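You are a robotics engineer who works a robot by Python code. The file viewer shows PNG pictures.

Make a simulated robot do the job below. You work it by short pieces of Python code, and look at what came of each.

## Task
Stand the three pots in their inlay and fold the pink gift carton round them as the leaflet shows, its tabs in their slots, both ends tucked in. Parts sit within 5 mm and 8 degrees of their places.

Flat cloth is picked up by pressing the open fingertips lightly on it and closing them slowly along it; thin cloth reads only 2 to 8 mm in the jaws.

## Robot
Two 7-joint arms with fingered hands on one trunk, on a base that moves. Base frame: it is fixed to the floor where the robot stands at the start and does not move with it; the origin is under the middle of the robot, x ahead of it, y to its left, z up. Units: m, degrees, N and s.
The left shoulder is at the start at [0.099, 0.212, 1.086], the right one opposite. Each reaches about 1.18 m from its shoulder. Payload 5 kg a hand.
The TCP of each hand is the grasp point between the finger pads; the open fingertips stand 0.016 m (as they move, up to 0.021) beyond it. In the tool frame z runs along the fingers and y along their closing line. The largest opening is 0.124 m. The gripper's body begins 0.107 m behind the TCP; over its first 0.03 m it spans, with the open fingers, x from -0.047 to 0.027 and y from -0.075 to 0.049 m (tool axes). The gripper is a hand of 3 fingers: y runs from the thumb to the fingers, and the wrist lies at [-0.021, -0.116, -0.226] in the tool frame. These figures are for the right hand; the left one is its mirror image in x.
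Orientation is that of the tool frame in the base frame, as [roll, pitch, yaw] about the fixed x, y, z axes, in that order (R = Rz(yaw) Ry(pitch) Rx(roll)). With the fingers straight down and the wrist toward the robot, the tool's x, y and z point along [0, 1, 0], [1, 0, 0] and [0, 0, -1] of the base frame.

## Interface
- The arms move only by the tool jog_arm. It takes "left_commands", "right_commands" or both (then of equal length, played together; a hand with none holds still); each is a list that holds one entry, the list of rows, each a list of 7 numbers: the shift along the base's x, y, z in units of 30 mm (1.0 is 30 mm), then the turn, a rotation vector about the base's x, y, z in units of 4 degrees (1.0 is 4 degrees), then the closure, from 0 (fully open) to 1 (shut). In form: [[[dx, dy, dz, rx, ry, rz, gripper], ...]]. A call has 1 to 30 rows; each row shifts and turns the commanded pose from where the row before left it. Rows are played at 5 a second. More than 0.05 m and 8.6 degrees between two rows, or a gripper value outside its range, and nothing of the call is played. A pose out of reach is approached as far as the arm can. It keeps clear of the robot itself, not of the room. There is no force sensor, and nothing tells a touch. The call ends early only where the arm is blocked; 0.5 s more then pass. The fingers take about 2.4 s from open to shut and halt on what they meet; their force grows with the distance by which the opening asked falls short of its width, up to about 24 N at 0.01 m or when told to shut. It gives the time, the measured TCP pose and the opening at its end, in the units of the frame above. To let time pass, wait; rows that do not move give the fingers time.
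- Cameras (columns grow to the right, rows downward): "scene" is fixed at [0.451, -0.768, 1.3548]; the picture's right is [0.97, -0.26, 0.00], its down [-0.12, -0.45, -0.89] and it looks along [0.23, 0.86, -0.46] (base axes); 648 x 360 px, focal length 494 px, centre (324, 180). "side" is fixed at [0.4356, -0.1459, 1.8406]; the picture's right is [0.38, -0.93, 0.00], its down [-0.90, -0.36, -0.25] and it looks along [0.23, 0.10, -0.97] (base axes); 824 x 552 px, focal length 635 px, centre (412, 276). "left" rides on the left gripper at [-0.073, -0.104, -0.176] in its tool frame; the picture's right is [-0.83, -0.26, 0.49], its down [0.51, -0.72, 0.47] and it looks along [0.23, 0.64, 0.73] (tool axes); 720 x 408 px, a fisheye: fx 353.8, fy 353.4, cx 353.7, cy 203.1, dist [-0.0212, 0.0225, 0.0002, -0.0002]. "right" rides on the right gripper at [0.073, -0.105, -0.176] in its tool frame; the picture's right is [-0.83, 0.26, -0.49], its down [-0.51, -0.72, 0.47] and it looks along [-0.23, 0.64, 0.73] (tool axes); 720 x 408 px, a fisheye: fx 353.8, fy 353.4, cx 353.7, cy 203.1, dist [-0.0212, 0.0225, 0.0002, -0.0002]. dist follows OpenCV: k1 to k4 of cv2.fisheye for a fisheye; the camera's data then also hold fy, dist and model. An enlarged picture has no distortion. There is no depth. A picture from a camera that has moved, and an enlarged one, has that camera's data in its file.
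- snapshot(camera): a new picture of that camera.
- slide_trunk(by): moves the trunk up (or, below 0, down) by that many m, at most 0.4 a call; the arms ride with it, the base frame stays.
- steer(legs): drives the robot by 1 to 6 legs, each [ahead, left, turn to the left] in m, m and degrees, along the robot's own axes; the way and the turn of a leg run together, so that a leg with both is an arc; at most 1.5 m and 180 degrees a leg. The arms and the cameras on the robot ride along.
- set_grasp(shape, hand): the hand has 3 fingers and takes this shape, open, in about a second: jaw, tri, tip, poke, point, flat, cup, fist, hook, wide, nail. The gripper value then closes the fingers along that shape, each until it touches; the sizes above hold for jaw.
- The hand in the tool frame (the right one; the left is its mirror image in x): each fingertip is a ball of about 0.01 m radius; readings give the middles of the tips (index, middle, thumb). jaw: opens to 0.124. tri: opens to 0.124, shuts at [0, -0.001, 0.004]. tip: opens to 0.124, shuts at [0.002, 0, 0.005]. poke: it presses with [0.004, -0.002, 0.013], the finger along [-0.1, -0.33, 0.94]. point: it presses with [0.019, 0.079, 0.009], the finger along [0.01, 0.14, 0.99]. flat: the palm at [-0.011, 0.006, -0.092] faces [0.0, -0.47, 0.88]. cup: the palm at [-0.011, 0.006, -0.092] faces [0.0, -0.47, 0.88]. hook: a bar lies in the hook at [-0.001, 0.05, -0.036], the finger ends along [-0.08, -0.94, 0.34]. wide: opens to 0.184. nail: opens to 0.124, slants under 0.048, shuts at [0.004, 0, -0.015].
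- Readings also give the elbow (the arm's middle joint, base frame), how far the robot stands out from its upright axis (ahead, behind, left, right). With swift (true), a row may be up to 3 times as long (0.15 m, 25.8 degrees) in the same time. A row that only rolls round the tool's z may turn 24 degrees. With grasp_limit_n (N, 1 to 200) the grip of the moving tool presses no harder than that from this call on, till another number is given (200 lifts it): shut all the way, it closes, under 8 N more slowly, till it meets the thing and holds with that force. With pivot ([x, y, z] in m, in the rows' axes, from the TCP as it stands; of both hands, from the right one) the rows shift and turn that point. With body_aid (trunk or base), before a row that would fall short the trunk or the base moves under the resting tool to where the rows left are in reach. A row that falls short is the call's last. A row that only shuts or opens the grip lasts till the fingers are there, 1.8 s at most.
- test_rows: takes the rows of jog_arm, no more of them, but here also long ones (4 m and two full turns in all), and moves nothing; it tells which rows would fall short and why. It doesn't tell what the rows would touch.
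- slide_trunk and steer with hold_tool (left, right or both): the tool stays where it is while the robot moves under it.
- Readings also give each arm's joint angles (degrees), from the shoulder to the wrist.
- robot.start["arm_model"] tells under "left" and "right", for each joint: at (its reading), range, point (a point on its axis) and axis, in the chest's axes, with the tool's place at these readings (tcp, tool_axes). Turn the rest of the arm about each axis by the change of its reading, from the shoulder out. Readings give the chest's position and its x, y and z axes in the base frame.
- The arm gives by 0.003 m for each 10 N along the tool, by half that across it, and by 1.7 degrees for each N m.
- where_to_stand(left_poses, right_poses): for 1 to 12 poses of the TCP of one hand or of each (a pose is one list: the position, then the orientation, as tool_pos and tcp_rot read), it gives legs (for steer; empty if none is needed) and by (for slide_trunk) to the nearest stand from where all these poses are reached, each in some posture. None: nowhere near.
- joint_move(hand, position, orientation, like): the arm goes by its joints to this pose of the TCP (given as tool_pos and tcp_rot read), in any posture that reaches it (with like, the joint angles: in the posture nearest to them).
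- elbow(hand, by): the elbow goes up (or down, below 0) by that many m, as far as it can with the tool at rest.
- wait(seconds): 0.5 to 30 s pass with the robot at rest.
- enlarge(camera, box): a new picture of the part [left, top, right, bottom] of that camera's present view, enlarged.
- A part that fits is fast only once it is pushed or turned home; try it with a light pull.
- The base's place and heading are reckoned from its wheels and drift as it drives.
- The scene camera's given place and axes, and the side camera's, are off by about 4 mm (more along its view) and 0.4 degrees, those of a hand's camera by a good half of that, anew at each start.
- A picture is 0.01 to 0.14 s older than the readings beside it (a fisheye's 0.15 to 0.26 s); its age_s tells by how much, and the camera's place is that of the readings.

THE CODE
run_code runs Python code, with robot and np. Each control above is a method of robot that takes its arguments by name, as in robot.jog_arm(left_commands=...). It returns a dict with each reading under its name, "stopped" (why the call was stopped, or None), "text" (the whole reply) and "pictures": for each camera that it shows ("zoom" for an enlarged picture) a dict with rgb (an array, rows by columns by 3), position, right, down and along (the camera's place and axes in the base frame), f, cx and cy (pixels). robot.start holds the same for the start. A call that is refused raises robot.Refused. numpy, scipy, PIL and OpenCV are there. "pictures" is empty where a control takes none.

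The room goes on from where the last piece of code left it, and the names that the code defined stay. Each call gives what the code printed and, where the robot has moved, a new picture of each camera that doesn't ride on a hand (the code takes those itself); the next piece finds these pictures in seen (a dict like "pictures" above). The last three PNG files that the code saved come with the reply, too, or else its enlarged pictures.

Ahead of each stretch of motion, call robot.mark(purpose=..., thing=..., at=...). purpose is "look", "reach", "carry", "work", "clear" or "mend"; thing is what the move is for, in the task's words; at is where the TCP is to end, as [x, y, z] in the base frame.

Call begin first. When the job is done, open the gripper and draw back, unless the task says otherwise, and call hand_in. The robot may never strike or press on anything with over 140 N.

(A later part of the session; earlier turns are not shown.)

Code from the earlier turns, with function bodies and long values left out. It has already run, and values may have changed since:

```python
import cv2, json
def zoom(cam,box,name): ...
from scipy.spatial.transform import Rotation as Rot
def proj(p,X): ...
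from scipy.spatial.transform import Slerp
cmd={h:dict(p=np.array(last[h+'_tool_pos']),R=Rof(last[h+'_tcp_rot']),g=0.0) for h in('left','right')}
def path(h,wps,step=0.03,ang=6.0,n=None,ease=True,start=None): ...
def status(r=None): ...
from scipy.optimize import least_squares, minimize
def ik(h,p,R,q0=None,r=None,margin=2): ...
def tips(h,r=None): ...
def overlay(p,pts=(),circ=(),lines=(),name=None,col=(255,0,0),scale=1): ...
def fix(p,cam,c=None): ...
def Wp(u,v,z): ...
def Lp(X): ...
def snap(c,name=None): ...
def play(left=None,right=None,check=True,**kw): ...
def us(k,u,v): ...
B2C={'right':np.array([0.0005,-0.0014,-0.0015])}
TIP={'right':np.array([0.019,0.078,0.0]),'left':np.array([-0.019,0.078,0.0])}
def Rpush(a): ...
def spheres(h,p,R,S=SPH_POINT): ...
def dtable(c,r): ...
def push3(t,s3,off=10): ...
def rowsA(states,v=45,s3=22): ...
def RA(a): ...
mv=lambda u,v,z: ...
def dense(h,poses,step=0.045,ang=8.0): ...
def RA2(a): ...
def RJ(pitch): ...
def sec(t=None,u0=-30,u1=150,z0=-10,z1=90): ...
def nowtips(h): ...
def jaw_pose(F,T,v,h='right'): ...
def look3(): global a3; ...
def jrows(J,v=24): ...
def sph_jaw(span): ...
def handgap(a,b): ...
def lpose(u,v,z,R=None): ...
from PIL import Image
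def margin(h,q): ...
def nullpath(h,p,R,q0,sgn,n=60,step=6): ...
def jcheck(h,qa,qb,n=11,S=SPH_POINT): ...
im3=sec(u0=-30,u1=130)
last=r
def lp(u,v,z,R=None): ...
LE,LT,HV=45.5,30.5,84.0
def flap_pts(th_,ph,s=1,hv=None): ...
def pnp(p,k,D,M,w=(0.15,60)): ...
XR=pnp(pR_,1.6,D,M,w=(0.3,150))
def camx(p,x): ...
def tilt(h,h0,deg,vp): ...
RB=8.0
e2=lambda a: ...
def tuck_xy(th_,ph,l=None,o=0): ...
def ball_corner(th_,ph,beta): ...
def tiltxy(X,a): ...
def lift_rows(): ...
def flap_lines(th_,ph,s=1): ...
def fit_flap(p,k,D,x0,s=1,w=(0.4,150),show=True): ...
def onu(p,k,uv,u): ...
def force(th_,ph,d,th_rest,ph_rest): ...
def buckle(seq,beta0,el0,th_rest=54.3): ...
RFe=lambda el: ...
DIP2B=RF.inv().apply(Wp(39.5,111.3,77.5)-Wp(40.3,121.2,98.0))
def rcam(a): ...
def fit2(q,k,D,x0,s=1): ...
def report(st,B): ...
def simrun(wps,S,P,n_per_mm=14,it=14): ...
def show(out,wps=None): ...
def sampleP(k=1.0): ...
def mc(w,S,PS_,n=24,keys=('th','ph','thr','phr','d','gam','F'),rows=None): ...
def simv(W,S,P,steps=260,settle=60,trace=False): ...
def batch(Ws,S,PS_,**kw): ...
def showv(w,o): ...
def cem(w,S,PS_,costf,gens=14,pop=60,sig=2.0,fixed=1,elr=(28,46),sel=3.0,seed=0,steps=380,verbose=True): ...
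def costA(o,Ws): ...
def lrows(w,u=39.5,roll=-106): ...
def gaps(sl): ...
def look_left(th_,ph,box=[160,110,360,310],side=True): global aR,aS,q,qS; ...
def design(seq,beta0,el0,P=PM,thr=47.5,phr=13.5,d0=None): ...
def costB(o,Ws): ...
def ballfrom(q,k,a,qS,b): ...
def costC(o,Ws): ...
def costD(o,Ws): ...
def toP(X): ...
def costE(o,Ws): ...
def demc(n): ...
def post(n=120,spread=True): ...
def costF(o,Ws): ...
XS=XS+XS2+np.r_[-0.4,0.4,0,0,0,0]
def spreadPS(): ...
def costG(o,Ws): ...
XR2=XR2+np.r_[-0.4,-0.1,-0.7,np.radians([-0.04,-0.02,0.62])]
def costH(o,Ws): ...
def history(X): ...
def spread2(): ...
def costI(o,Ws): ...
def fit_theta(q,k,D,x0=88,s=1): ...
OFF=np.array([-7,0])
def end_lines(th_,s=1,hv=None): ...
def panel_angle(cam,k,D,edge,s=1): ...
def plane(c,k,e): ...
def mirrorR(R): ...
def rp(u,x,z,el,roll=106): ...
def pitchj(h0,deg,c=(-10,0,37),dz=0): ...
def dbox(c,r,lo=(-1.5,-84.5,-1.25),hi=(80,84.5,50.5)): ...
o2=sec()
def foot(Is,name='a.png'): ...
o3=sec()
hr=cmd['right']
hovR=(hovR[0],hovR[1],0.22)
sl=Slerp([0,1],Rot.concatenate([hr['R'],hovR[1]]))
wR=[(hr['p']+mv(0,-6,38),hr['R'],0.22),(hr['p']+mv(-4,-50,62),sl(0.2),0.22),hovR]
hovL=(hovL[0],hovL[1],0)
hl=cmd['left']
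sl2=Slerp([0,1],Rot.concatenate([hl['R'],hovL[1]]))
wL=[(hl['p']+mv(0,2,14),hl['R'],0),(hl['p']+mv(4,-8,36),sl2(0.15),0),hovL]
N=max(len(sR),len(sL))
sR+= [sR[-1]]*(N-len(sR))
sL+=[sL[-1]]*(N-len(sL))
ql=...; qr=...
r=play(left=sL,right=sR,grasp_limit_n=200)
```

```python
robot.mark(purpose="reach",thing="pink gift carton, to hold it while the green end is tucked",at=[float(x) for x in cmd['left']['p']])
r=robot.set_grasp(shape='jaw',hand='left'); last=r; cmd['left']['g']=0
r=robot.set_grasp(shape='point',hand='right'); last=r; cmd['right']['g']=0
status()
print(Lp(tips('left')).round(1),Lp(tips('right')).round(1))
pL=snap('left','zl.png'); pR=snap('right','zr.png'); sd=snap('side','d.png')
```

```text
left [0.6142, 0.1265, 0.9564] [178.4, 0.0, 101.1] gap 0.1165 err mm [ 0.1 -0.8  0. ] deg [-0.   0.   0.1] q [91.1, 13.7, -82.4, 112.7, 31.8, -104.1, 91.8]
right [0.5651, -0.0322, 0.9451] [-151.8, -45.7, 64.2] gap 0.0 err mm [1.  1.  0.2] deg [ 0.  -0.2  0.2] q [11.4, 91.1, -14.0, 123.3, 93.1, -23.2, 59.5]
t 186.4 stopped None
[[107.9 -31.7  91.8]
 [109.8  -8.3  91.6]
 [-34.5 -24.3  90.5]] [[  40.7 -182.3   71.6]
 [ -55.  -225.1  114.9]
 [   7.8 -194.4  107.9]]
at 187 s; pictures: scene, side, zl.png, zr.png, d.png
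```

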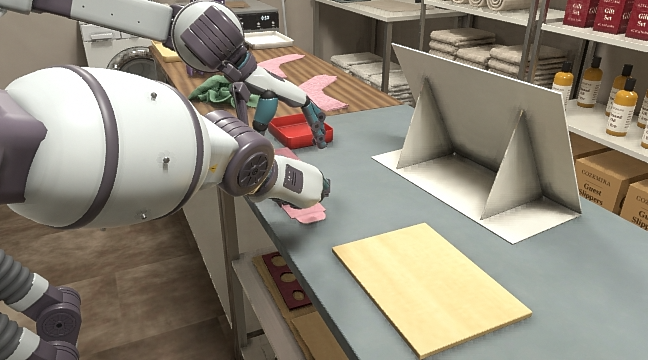

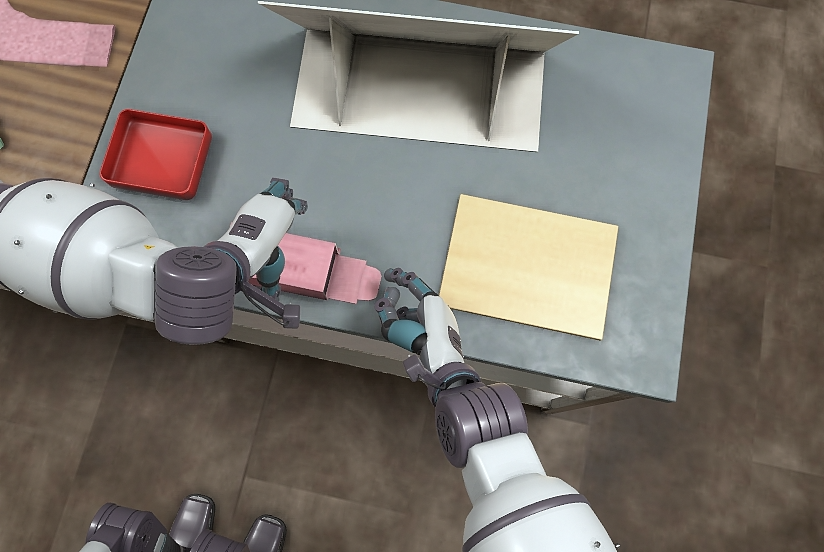

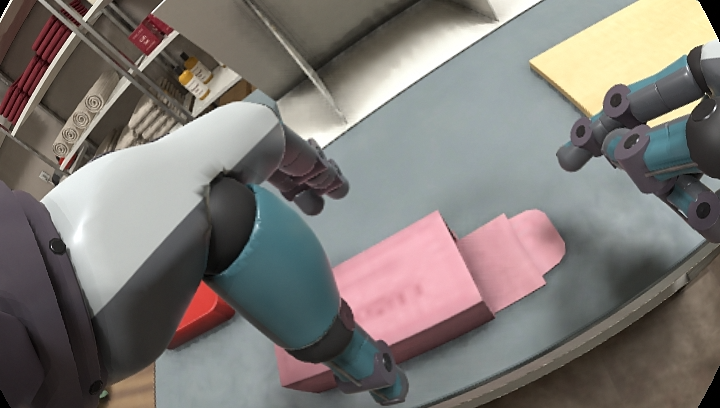

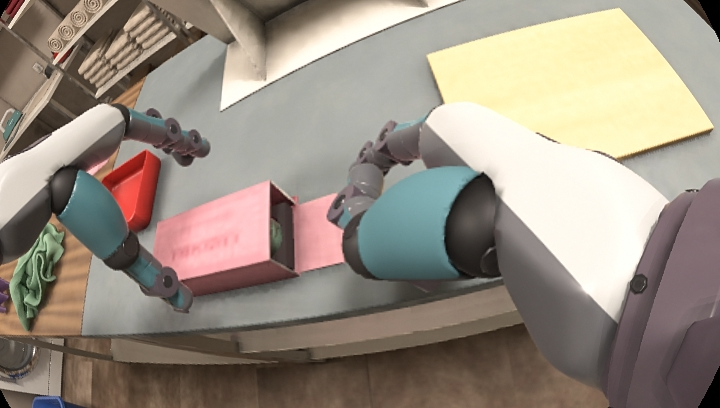

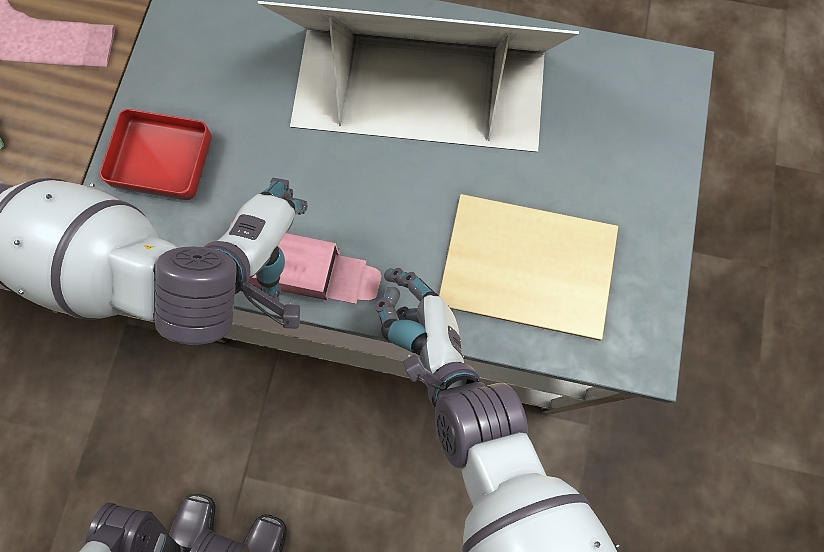

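```python
print(XS, XR, XR2 if 'XR2' in globals() else None, HV, LE, RB, OFF, DIP2B)
aS=zoom('side',[300,225,430,315],'z2.png'); qS=camx(fix(aS,'side'),XS)
overlay(qS,lines=flap_lines(0,0,-1),circ=[(tips('right')[0],0.0083)],name='z2.png',scale=1.5,col=(0,0,255))
aL=zoom('left',[410,90,660,330],'zl.png'); qL=fix(aL,'left')
overlay(qL,lines=flap_lines(0,0,-1),circ=[(tips('right')[0],0.0083)],name='zl.png',scale=2,col=(0,0,255))
aR=zoom('right',[230,160,370,300],'zr.png'); qR=fix(aR,'right')
overlay(qR,lines=flap_lines(0,0,-1),name='zr.png',scale=2,col=(0,0,255))
print(aS['rgb'].shape,aL['rgb'].shape,aR['rgb'].shape)
```

```text
[-3.8606 -1.7574 10.9643 -0.      0.      0.    ] [ 0.7053  5.6249  1.9463 -0.0143  0.002   0.0113] [-2.2    -1.3    -1.3     0.0094 -0.0068  0.0108] 84.0 45.5 8.0 [-7  0] [0.0095 0.0035 0.0204]
(552, 824, 3) (720, 720, 3) (720, 720, 3)
at 192 s; pictures: z2.png, zl.png, zr.png
```

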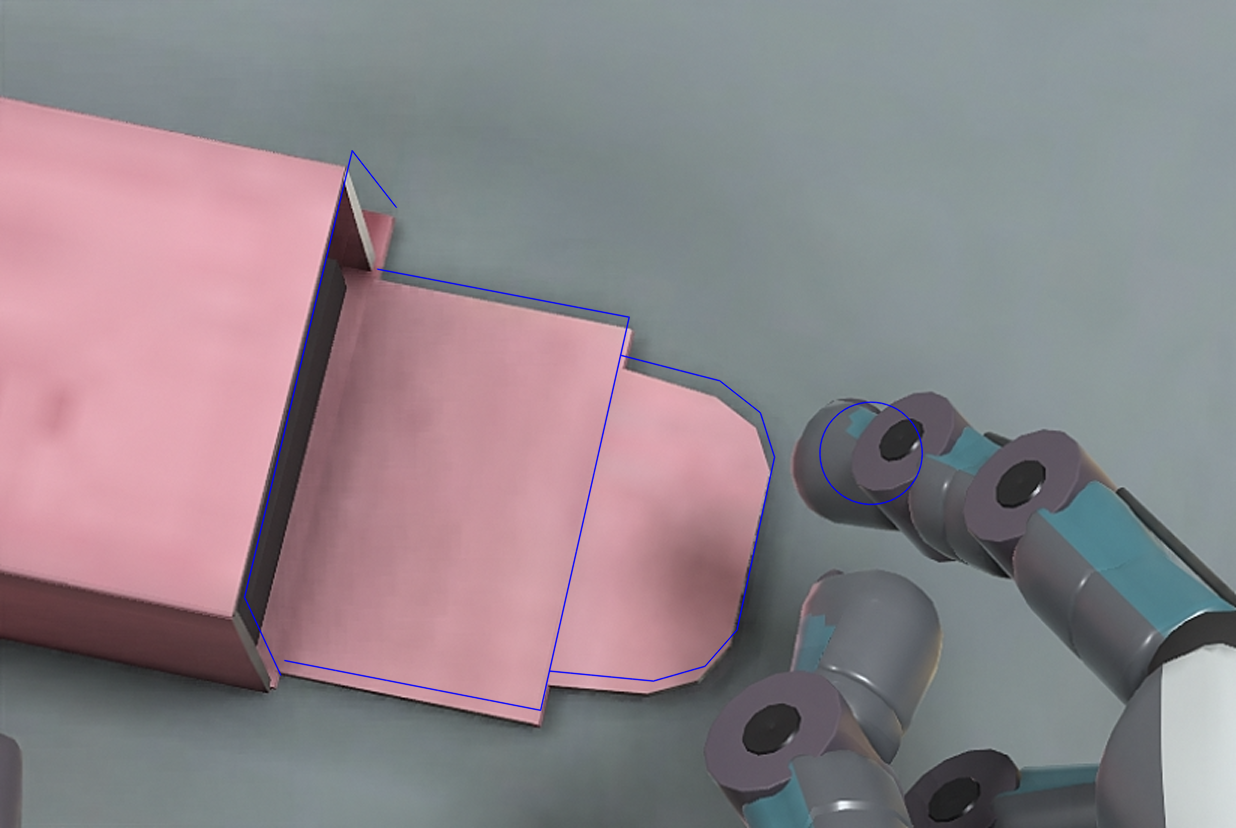

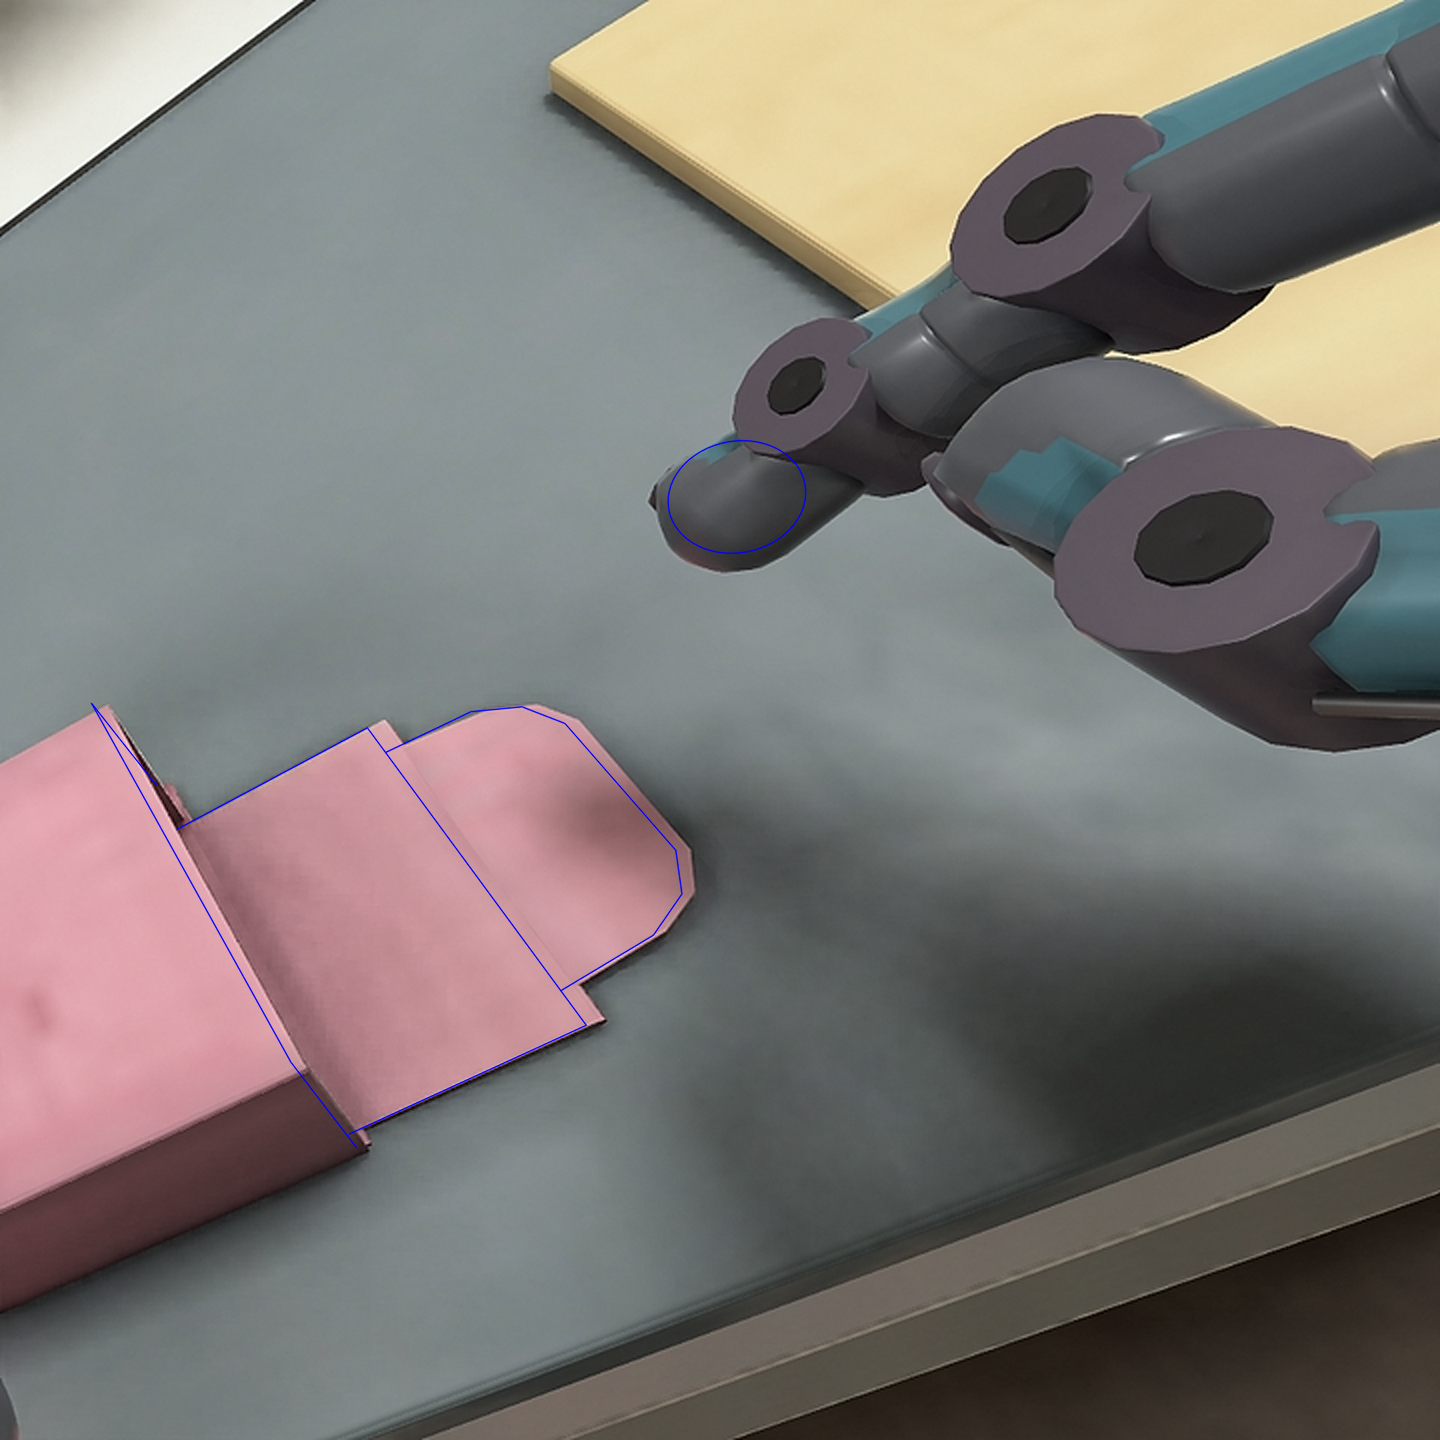

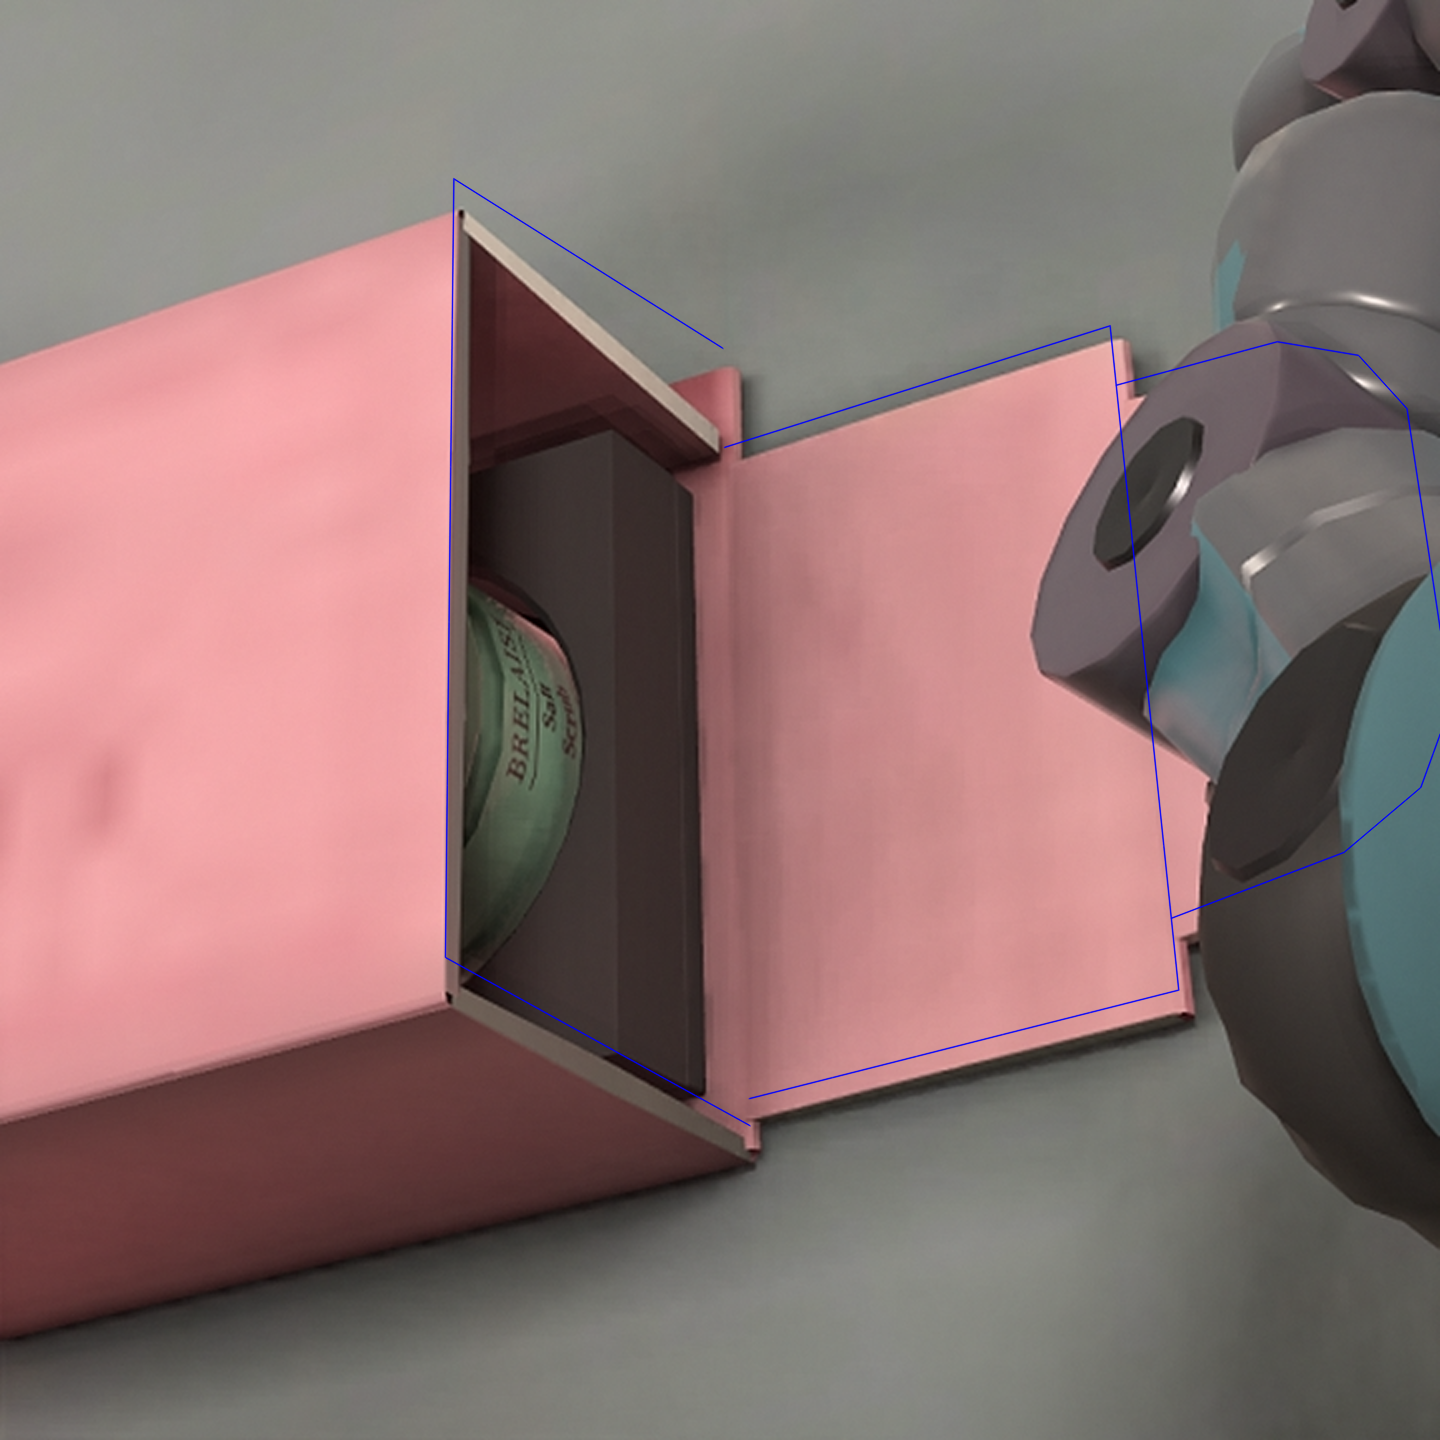

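```python
aS3=zoom('side',[215,170,365,310],'z2.png'); qS3=camx(fix(aS3,'side'),XS)
bx=[[Wp(u,v,z) for u,v,z in[(1,-83.4,50.3),(80,-83.4,50),(80,83.4,50),(1,83.4,50.3),(1,-83.4,50.3)]]]
overlay(qS3,lines=bx,circ=[(t,0.0098) for t in tips('left')],name='z2.png',scale=2,col=(0,0,255))
aL3=zoom('left',[280,150,480,408],'zl.png'); qL3=fix(aL3,'left')
overlay(qL3,lines=bx,circ=[(t,0.0098) for t in tips('left')],name='zl.png',scale=1.5,col=(0,0,255))
```

```text
at 195 s; pictures: z2.png, zl.png
```

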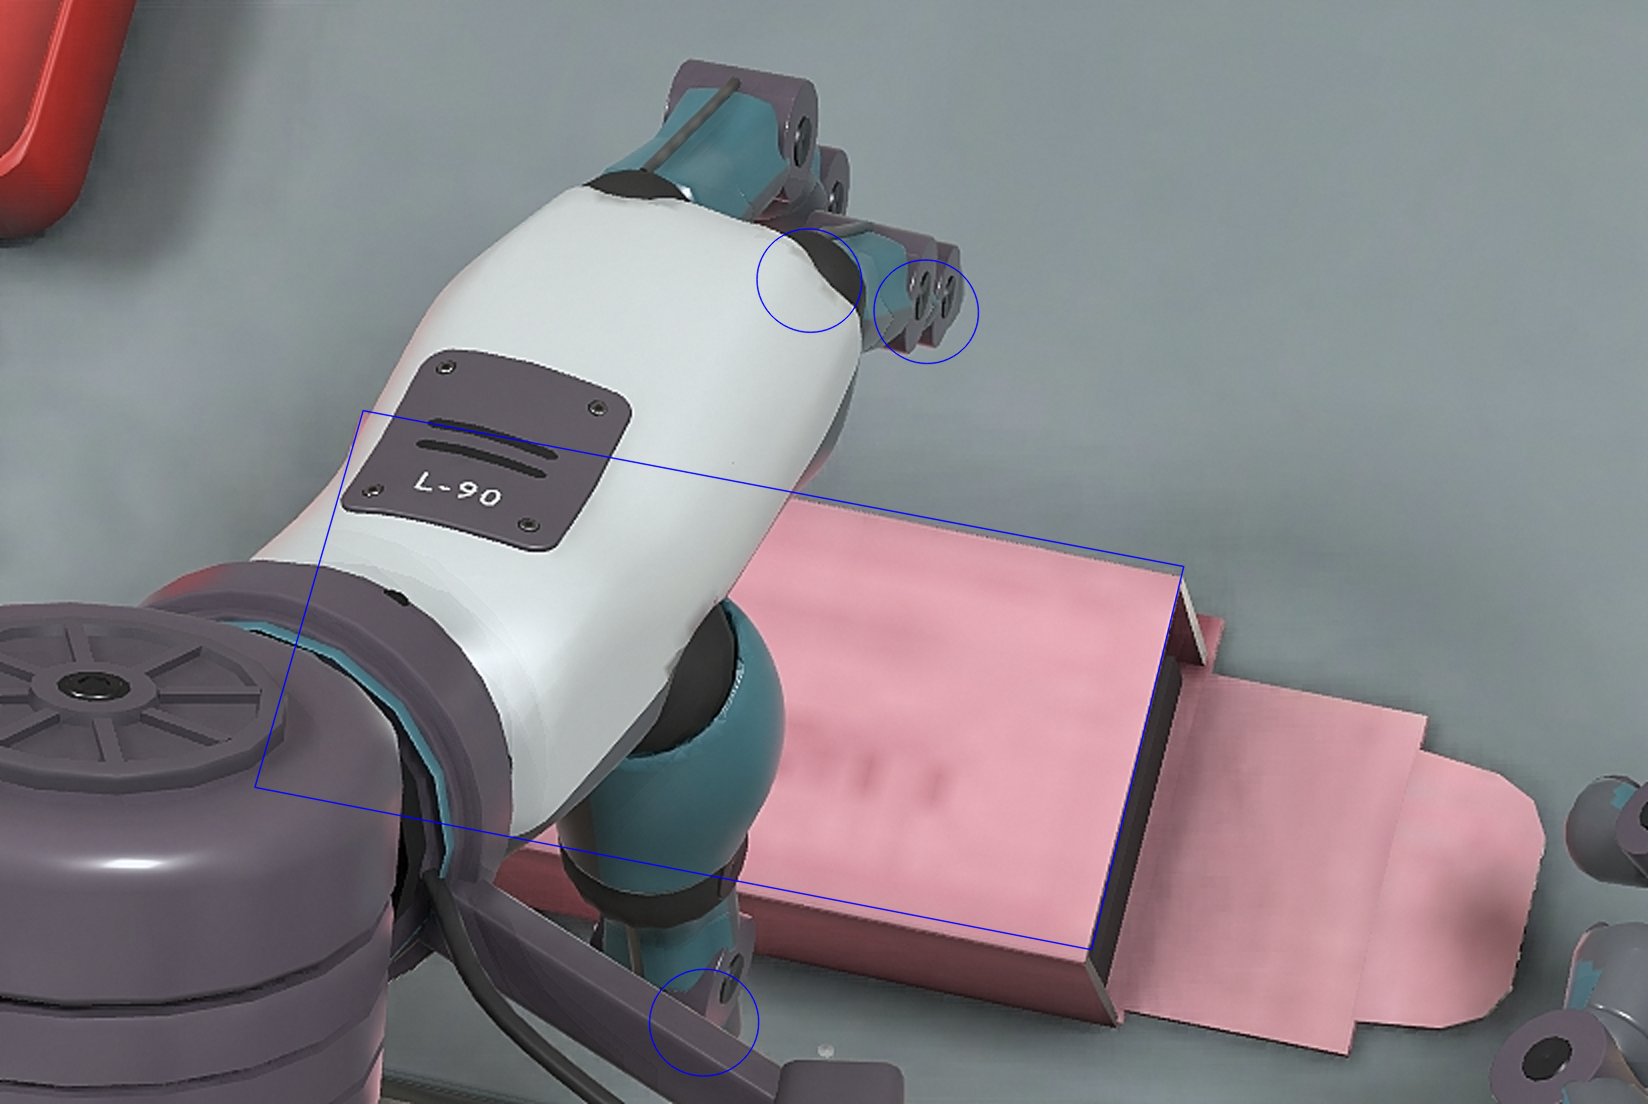

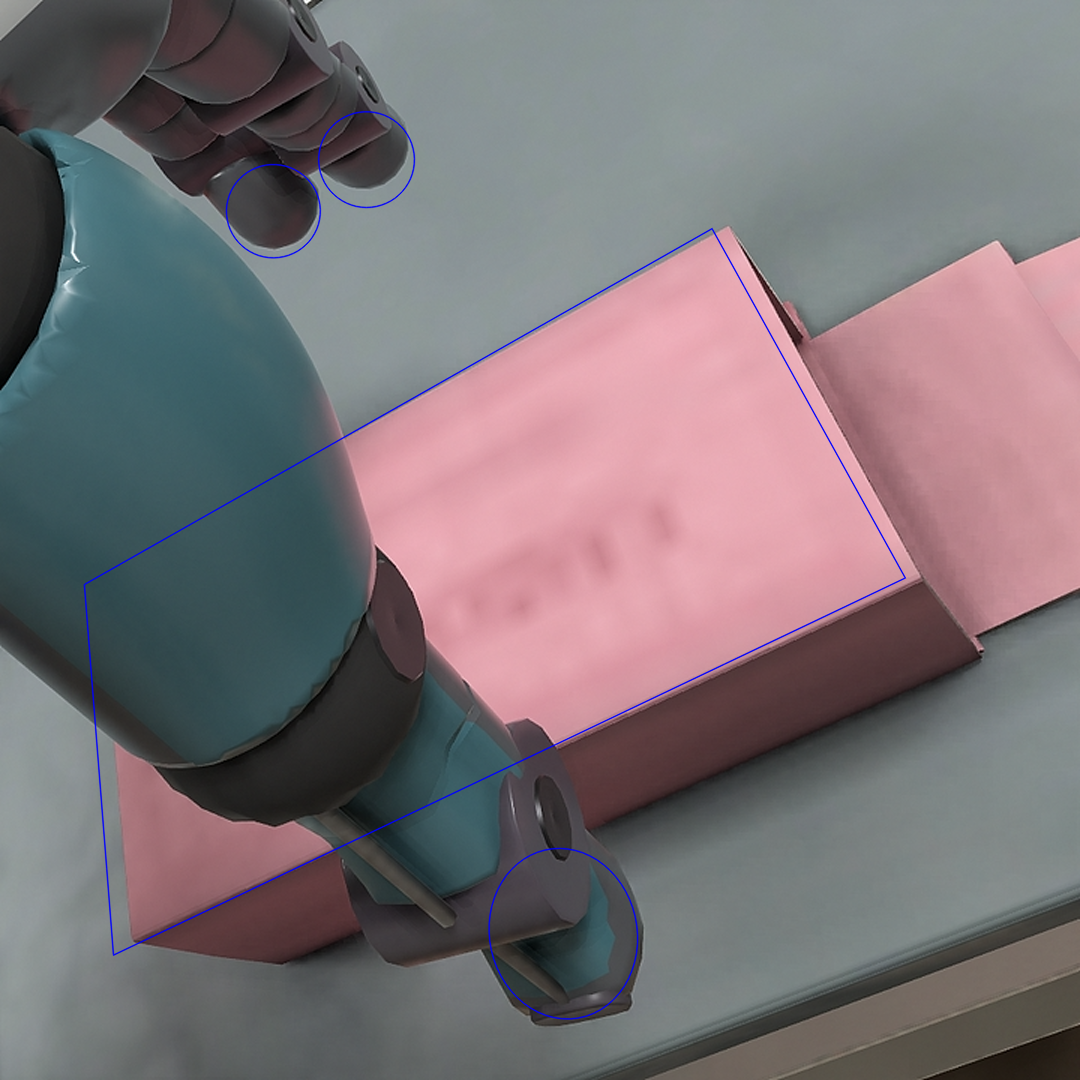

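```python
gL=jaw_pose((98.5,42),(-15.5,41),-20,'left'); print(gL[2])
sL=path('left',[gL],n=5)
sR=path('right',[rp(38,178,26,38,115)],n=5)
for a,b in zip(sR,sL):
    cr,rr=spheres('right',a[0],a[1]); cl,rl=spheres('left',b[0],b[1],sph_jaw(143.4-117*b[2]))
    print('R tab %.0f | L box %.0f tab %.0f| gap'%(dtable(cr,rr).min(),dbox(cl,rl).min(),dtable(cl,rl).min()),handgap((cr,rr),(cl,rl)))
robot.mark(purpose="reach",thing="pink gift carton, to hold it while the green end is tucked",at=[float(x) for x in gL[0]])
r=play(left=sL,right=sR)
print(Lp(tips('left')).round(1))
r=play(left=[(gL[0],gL[1],1.0)],grasp_limit_n=10,check=False)
print(Lp(tips('left')).round(1),Lp(tips('right')[0]).round(1))
```

```text
0.2512445651235548
R tab 57 | L box 31 tab 72| gap (100.3, (17, 18))
R tab 45 | L box 19 tab 59| gap (100.0, (17, 18))
R tab 32 | L box 8 tab 45| gap (99.8, (17, 18))
R tab 23 | L box 4 tab 35| gap (99.6, (17, 18))
R tab 18 | L box 3 tab 31| gap (99.5, (17, 18))
left [0.617, 0.1272, 0.9063] [178.4, 0.0, 101.1] gap 0.0919 err mm [ 0.4 -0.6 -0.6] deg [ 0.  -0.2  0.1] q [88.4, 14.3, -85.4, 110.8, 28.1, -100.5, 92.5]
right [0.5633, -0.0314, 0.9008] [-151.8, -45.7, 64.1] gap 0.1191 err mm [-0.4 -0.1  1.9] deg [ 0.  -0.2  0.1] q [12.3, 83.0, -15.4, 120.9, 87.0, -27.0, 58.7]
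t 197.0 stopped None
[[ 96.4 -32.5  40.8]
 [ 97.7  -8.3  41.2]
 [-16.3 -23.8  38.7]]
left [0.6168, 0.127, 0.9063] [178.4, 0.0, 101.1] gap 0.0751 err mm [ 0.2 -0.8 -0.6] deg [ 0.  -0.2  0.1] q [88.4, 14.3, -85.4, 110.8, 28.1, -100.5, 92.5]
right [0.5632, -0.0315, 0.9009] [-151.8, -45.7, 64.1] gap 0.1191 err mm [-0.5 -0.2  2. ] deg [ 0.  -0.2  0.1] q [12.3, 83.0, -15.4, 120.9, 87.0, -27.0, 58.7]
t 198.3 stopped None
[[ 86.6 -31.6  40.7]
 [ 87.3  -9.   40.3]
 [-10.  -24.8  38.8]] [  35.9 -179.2   26.2]
at 198 s; pictures: scene, side
```

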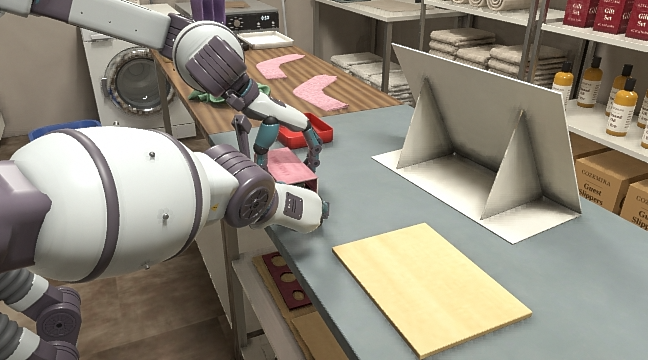

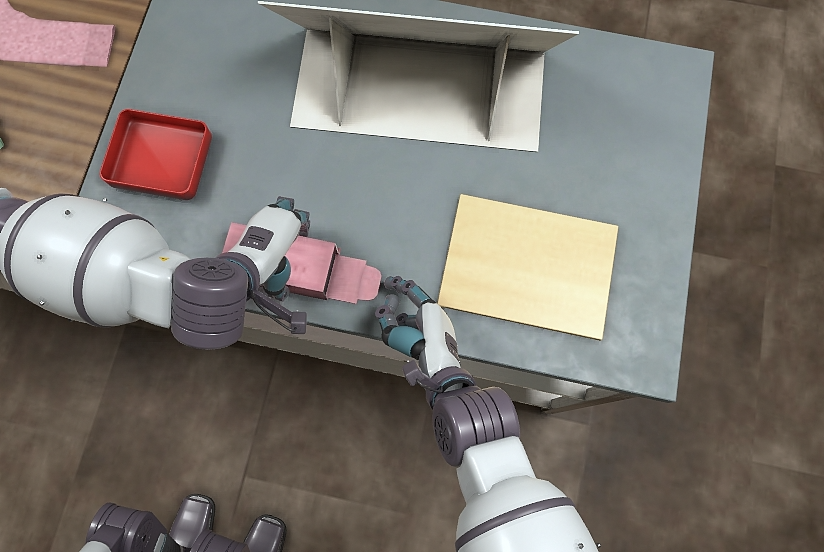

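```python
holdL=dict(cmd['left']); rdL=np.array(last['left_tool_pos'])
print(last['right_fingertips'])
aS=zoom('side',[310,230,420,305],'z2.png'); qS=camx(fix(aS,'side'),XS)
Image.fromarray(cv2.resize(aS['rgb'],None,fx=1.5,fy=1.5,interpolation=cv2.INTER_CUBIC)).save('z2.png')
p0=snap('left'); c=proj(fix(p0,'left'),[Wp(*x) for x in[(0,-80,50),(80,-80,50),(0,-84,0),(40,-200,50),(75,-130,0)]]); print(c.round())
BOXL=[int(c[:,0].min())-12,int(c[:,1].min())-12,int(c[:,0].max())+12,int(c[:,1].max())+12]; print(BOXL)
aL=zoom('left',BOXL,'zl.png'); qL=fix(aL,'left')
Image.fromarray(cv2.resize(aL['rgb'],None,fx=2,fy=2,interpolation=cv2.INTER_CUBIC)).save('zl.png')
p0=snap('right'); c=proj(fix(p0,'right'),[Wp(*x) for x in[(0,-80,50),(80,-80,50),(0,-84,0),(86,-90,0)]]); print(c.round())
aR=zoom('right',[int(c[:,0].min())-12,int(c[:,1].min())-12,int(c[:,0].max())+30,int(c[:,1].max())+12],'zr.png')
```

```text
[[0.0182, 0.0779, 0.0], [-0.0144, -0.0085, -0.0686], [0.0233, 0.0373, -0.0321]]
[[458. 283.]
 [405. 177.]
 [483. 303.]
 [597. 120.]
 [492. 184.]]
[393, 107, 608, 315]
[[231. 242.]
 [237. 155.]
 [273. 261.]
 [278. 173.]]
at 198 s; pictures: z2.png, zl.png, zr.png
```

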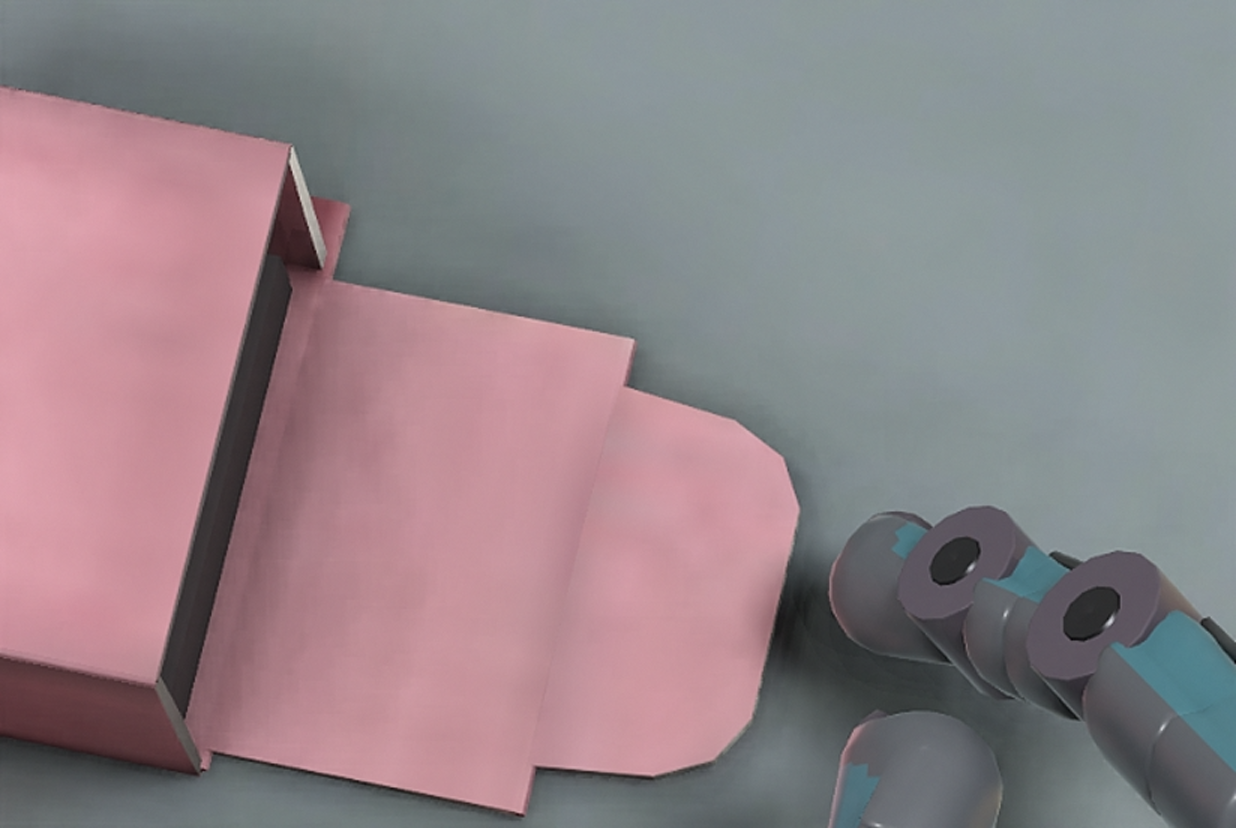

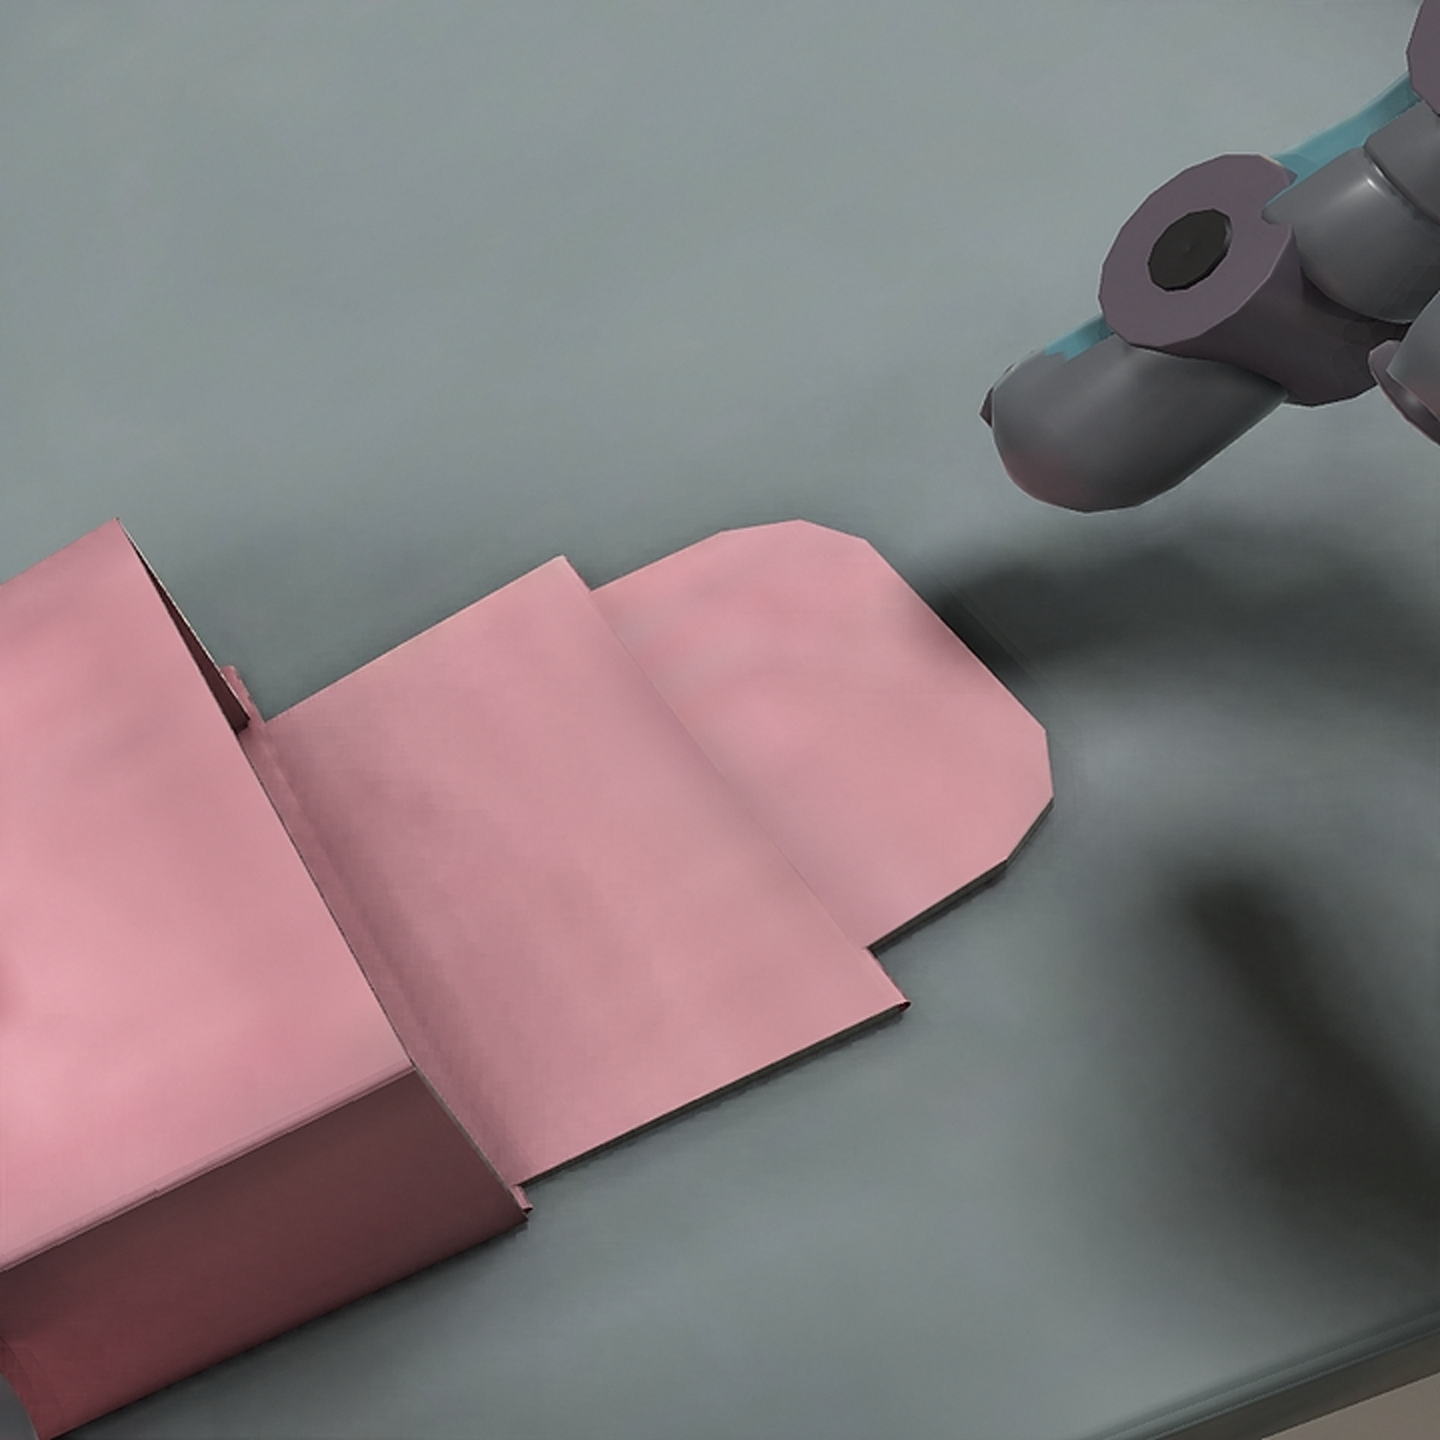

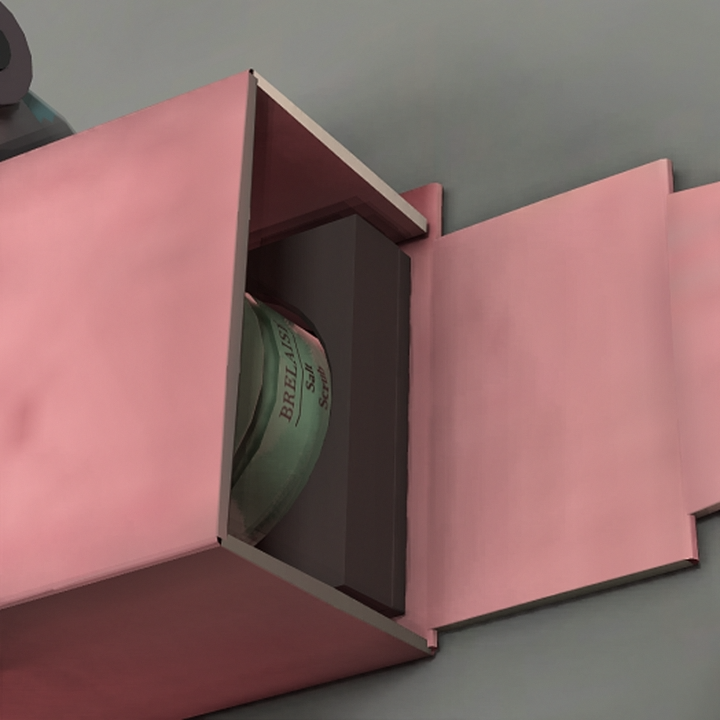

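```python
qR=fix(aR,'right')
DS=dict(C3=(290,146),C2=(157,682),c1=(202,771),far=(350,205),rf=(332,281),rn=(211,752),ff=(635,340),fn=(524,814),trf=(625,387),trn=(535,768),t1=(734,420),t2=(783,457),t3=(799,508),t4=(752,718),t5=(715,761),t6=(655,775),dip=(954,561))
DL=dict(C3=(118,518),C2=(412,1066),c1=(528,1218),far=(232,665),rf=(266,722),rn=(522,1184),ff=(563,555),fn=(908,1004),trf=(591,590),trn=(868,948),t1=(720,532),t2=(800,519),t3=(866,540),t4=(1046,729),t5=(1053,797),t6=(1006,861),dip=(1188,249))
DR=dict(C3=(251,70),C2=(219,541),c1=(434,653),far=(442,184),rf=(442,237),rn=(437,629),ff=(671,160),fn=(697,563),trf=(673,192),trn=(695,515))
M=flap_pts(0,0,-1); M['dip']=np.array([45,-190,45.]); names=list(DS)
M['C2']=np.array([1.0,-83.4,50]);M['C3']=np.array([79.5,-83.4,49.5])
for n_ in('ff','fn','rf','rn','trf','trn'): M[n_][2]=0.6
sig={n_:(100 if n_=='dip' else 1.0) for n_ in names}
def unpack(x): return camx(qS,np.r_[x[:3],0,0,x[3]]),camx(qL,x[4:10]),camx(qR,x[10:16]),{n_:M[n_]+x[16+3*i:19+3*i] for i,n_ in enumerate(names)}
def f(x):
    cS,cL_,cR_,P=unpack(x); o=[]
    for c_,k,D,w_ in((cS,1.5,DS,0.8),(cL_,2,DL,1),(cR_,1,DR,0.7)):
        for n_,uv in D.items(): o.append((proj(c_,Wp(*P[n_]))[0]-us(k,*uv))*w_)
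    o+=[x[16+3*i:19+3*i]/sig[n_] for i,n_ in enumerate(names)]
    o+=[x[:3]*[0.05,0.05,0.1],[x[3]*60],x[4:7]*0.2,x[7:10]*100,x[10:13]*0.2,x[13:16]*100]
    return np.concatenate(o)
s=least_squares(f,np.zeros(16+3*len(names)),loss='soft_l1'); x=s.x; cS,cL_,cR_,P=unpack(x)
print('side',x[:3].round(1),np.degrees(x[3]).round(2),'left',x[4:7].round(1),np.degrees(x[7:10]).round(2),'right',x[10:13].round(1),np.degrees(x[13:16]).round(2),'max res',np.abs(s.fun).max().round(1))
for n_ in names: print(n_,P[n_].round(1),(P[n_]-M[n_]).round(1))
XS2=np.r_[x[:3],0,0,x[3]]; XL=x[4:10].copy(); XRp=x[10:16].copy()
DIP2BR=DIP2B*[-1,1,1]
B=Lp(Wp(*P['dip'])+cmd['right']['R'].apply(DIP2BR)); c_=Lp(cmd['right']['p']-B2C['right']+cmd['right']['R'].apply(TIP['right']))
print('ball',B.round(1),'cmd',c_.round(1),'true-cmd',(B-c_).round(1),'read',Lp(tips('right')[0]).round(1))
overlay(cL_,circ=[(Wp(*B),0.0083)],name='zl.png',scale=1.2,col=(0,0,255)); overlay(cS,circ=[(Wp(*B),0.0083)],name='z2.png',col=(0,0,255));
```

```text
side [ 3.4 -0.8 -1.4] 0.27 left [1.5 1.1 2.6] [0.34 0.42 0.22] right [ 1.2 -1.1 -0.9] [0.58 0.01 0.31] max res 1.2
C3 [ 79.7 -83.6  50. ] [ 0.2 -0.2  0.5]
C2 [  1.  -83.1  49.7] [-0.   0.3 -0.3]
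c1 [ -0.5 -83.   -0.6] [-0.5  1.  -0.6]
far [ 86.8 -84.8   0.4] [ 0.5  0.2 -0.9]
rf [ 75.1 -85.    0.6] [ 0.2 -1.   0. ]
rn [  2.7 -84.1   0.5] [ 0.  -0.1 -0.1]
ff [  75.  -130.4    0.8] [ 0.1 -0.9  0.2]
fn [   2.5 -129.9    0.4] [-0.2 -0.4 -0.2]
trf [  67.8 -130.5    1.2] [ 0.  -1.   0.6]
trn [   9.7 -130.2    0.8] [-0.1 -0.7  0.2]
t1 [  65.9 -147.4    1.4] [-0.4  0.3  0.2]
t2 [  61.8 -155.6    1.6] [-0.2  0.3  0.3]
t3 [  54.6 -159.6    1.6] [0.  0.4 0.4]
t4 [  22.8 -159.5    1.6] [-0.2  0.5  0.3]
t5 [  15.7 -155.4    0.9] [ 0.1  0.5 -0.3]
t6 [  11.8 -147.3    0.7] [ 0.5  0.4 -0.6]
dip [  40.8 -186.5   45.9] [-4.2  3.5  0.9]
ball [  40.  -176.6   25.4] cmd [  38. -178.   26.] true-cmd [ 2.   1.4 -0.6] read [  35.9 -179.2   26.2]
at 198 s; pictures: zl.png, z2.png
```

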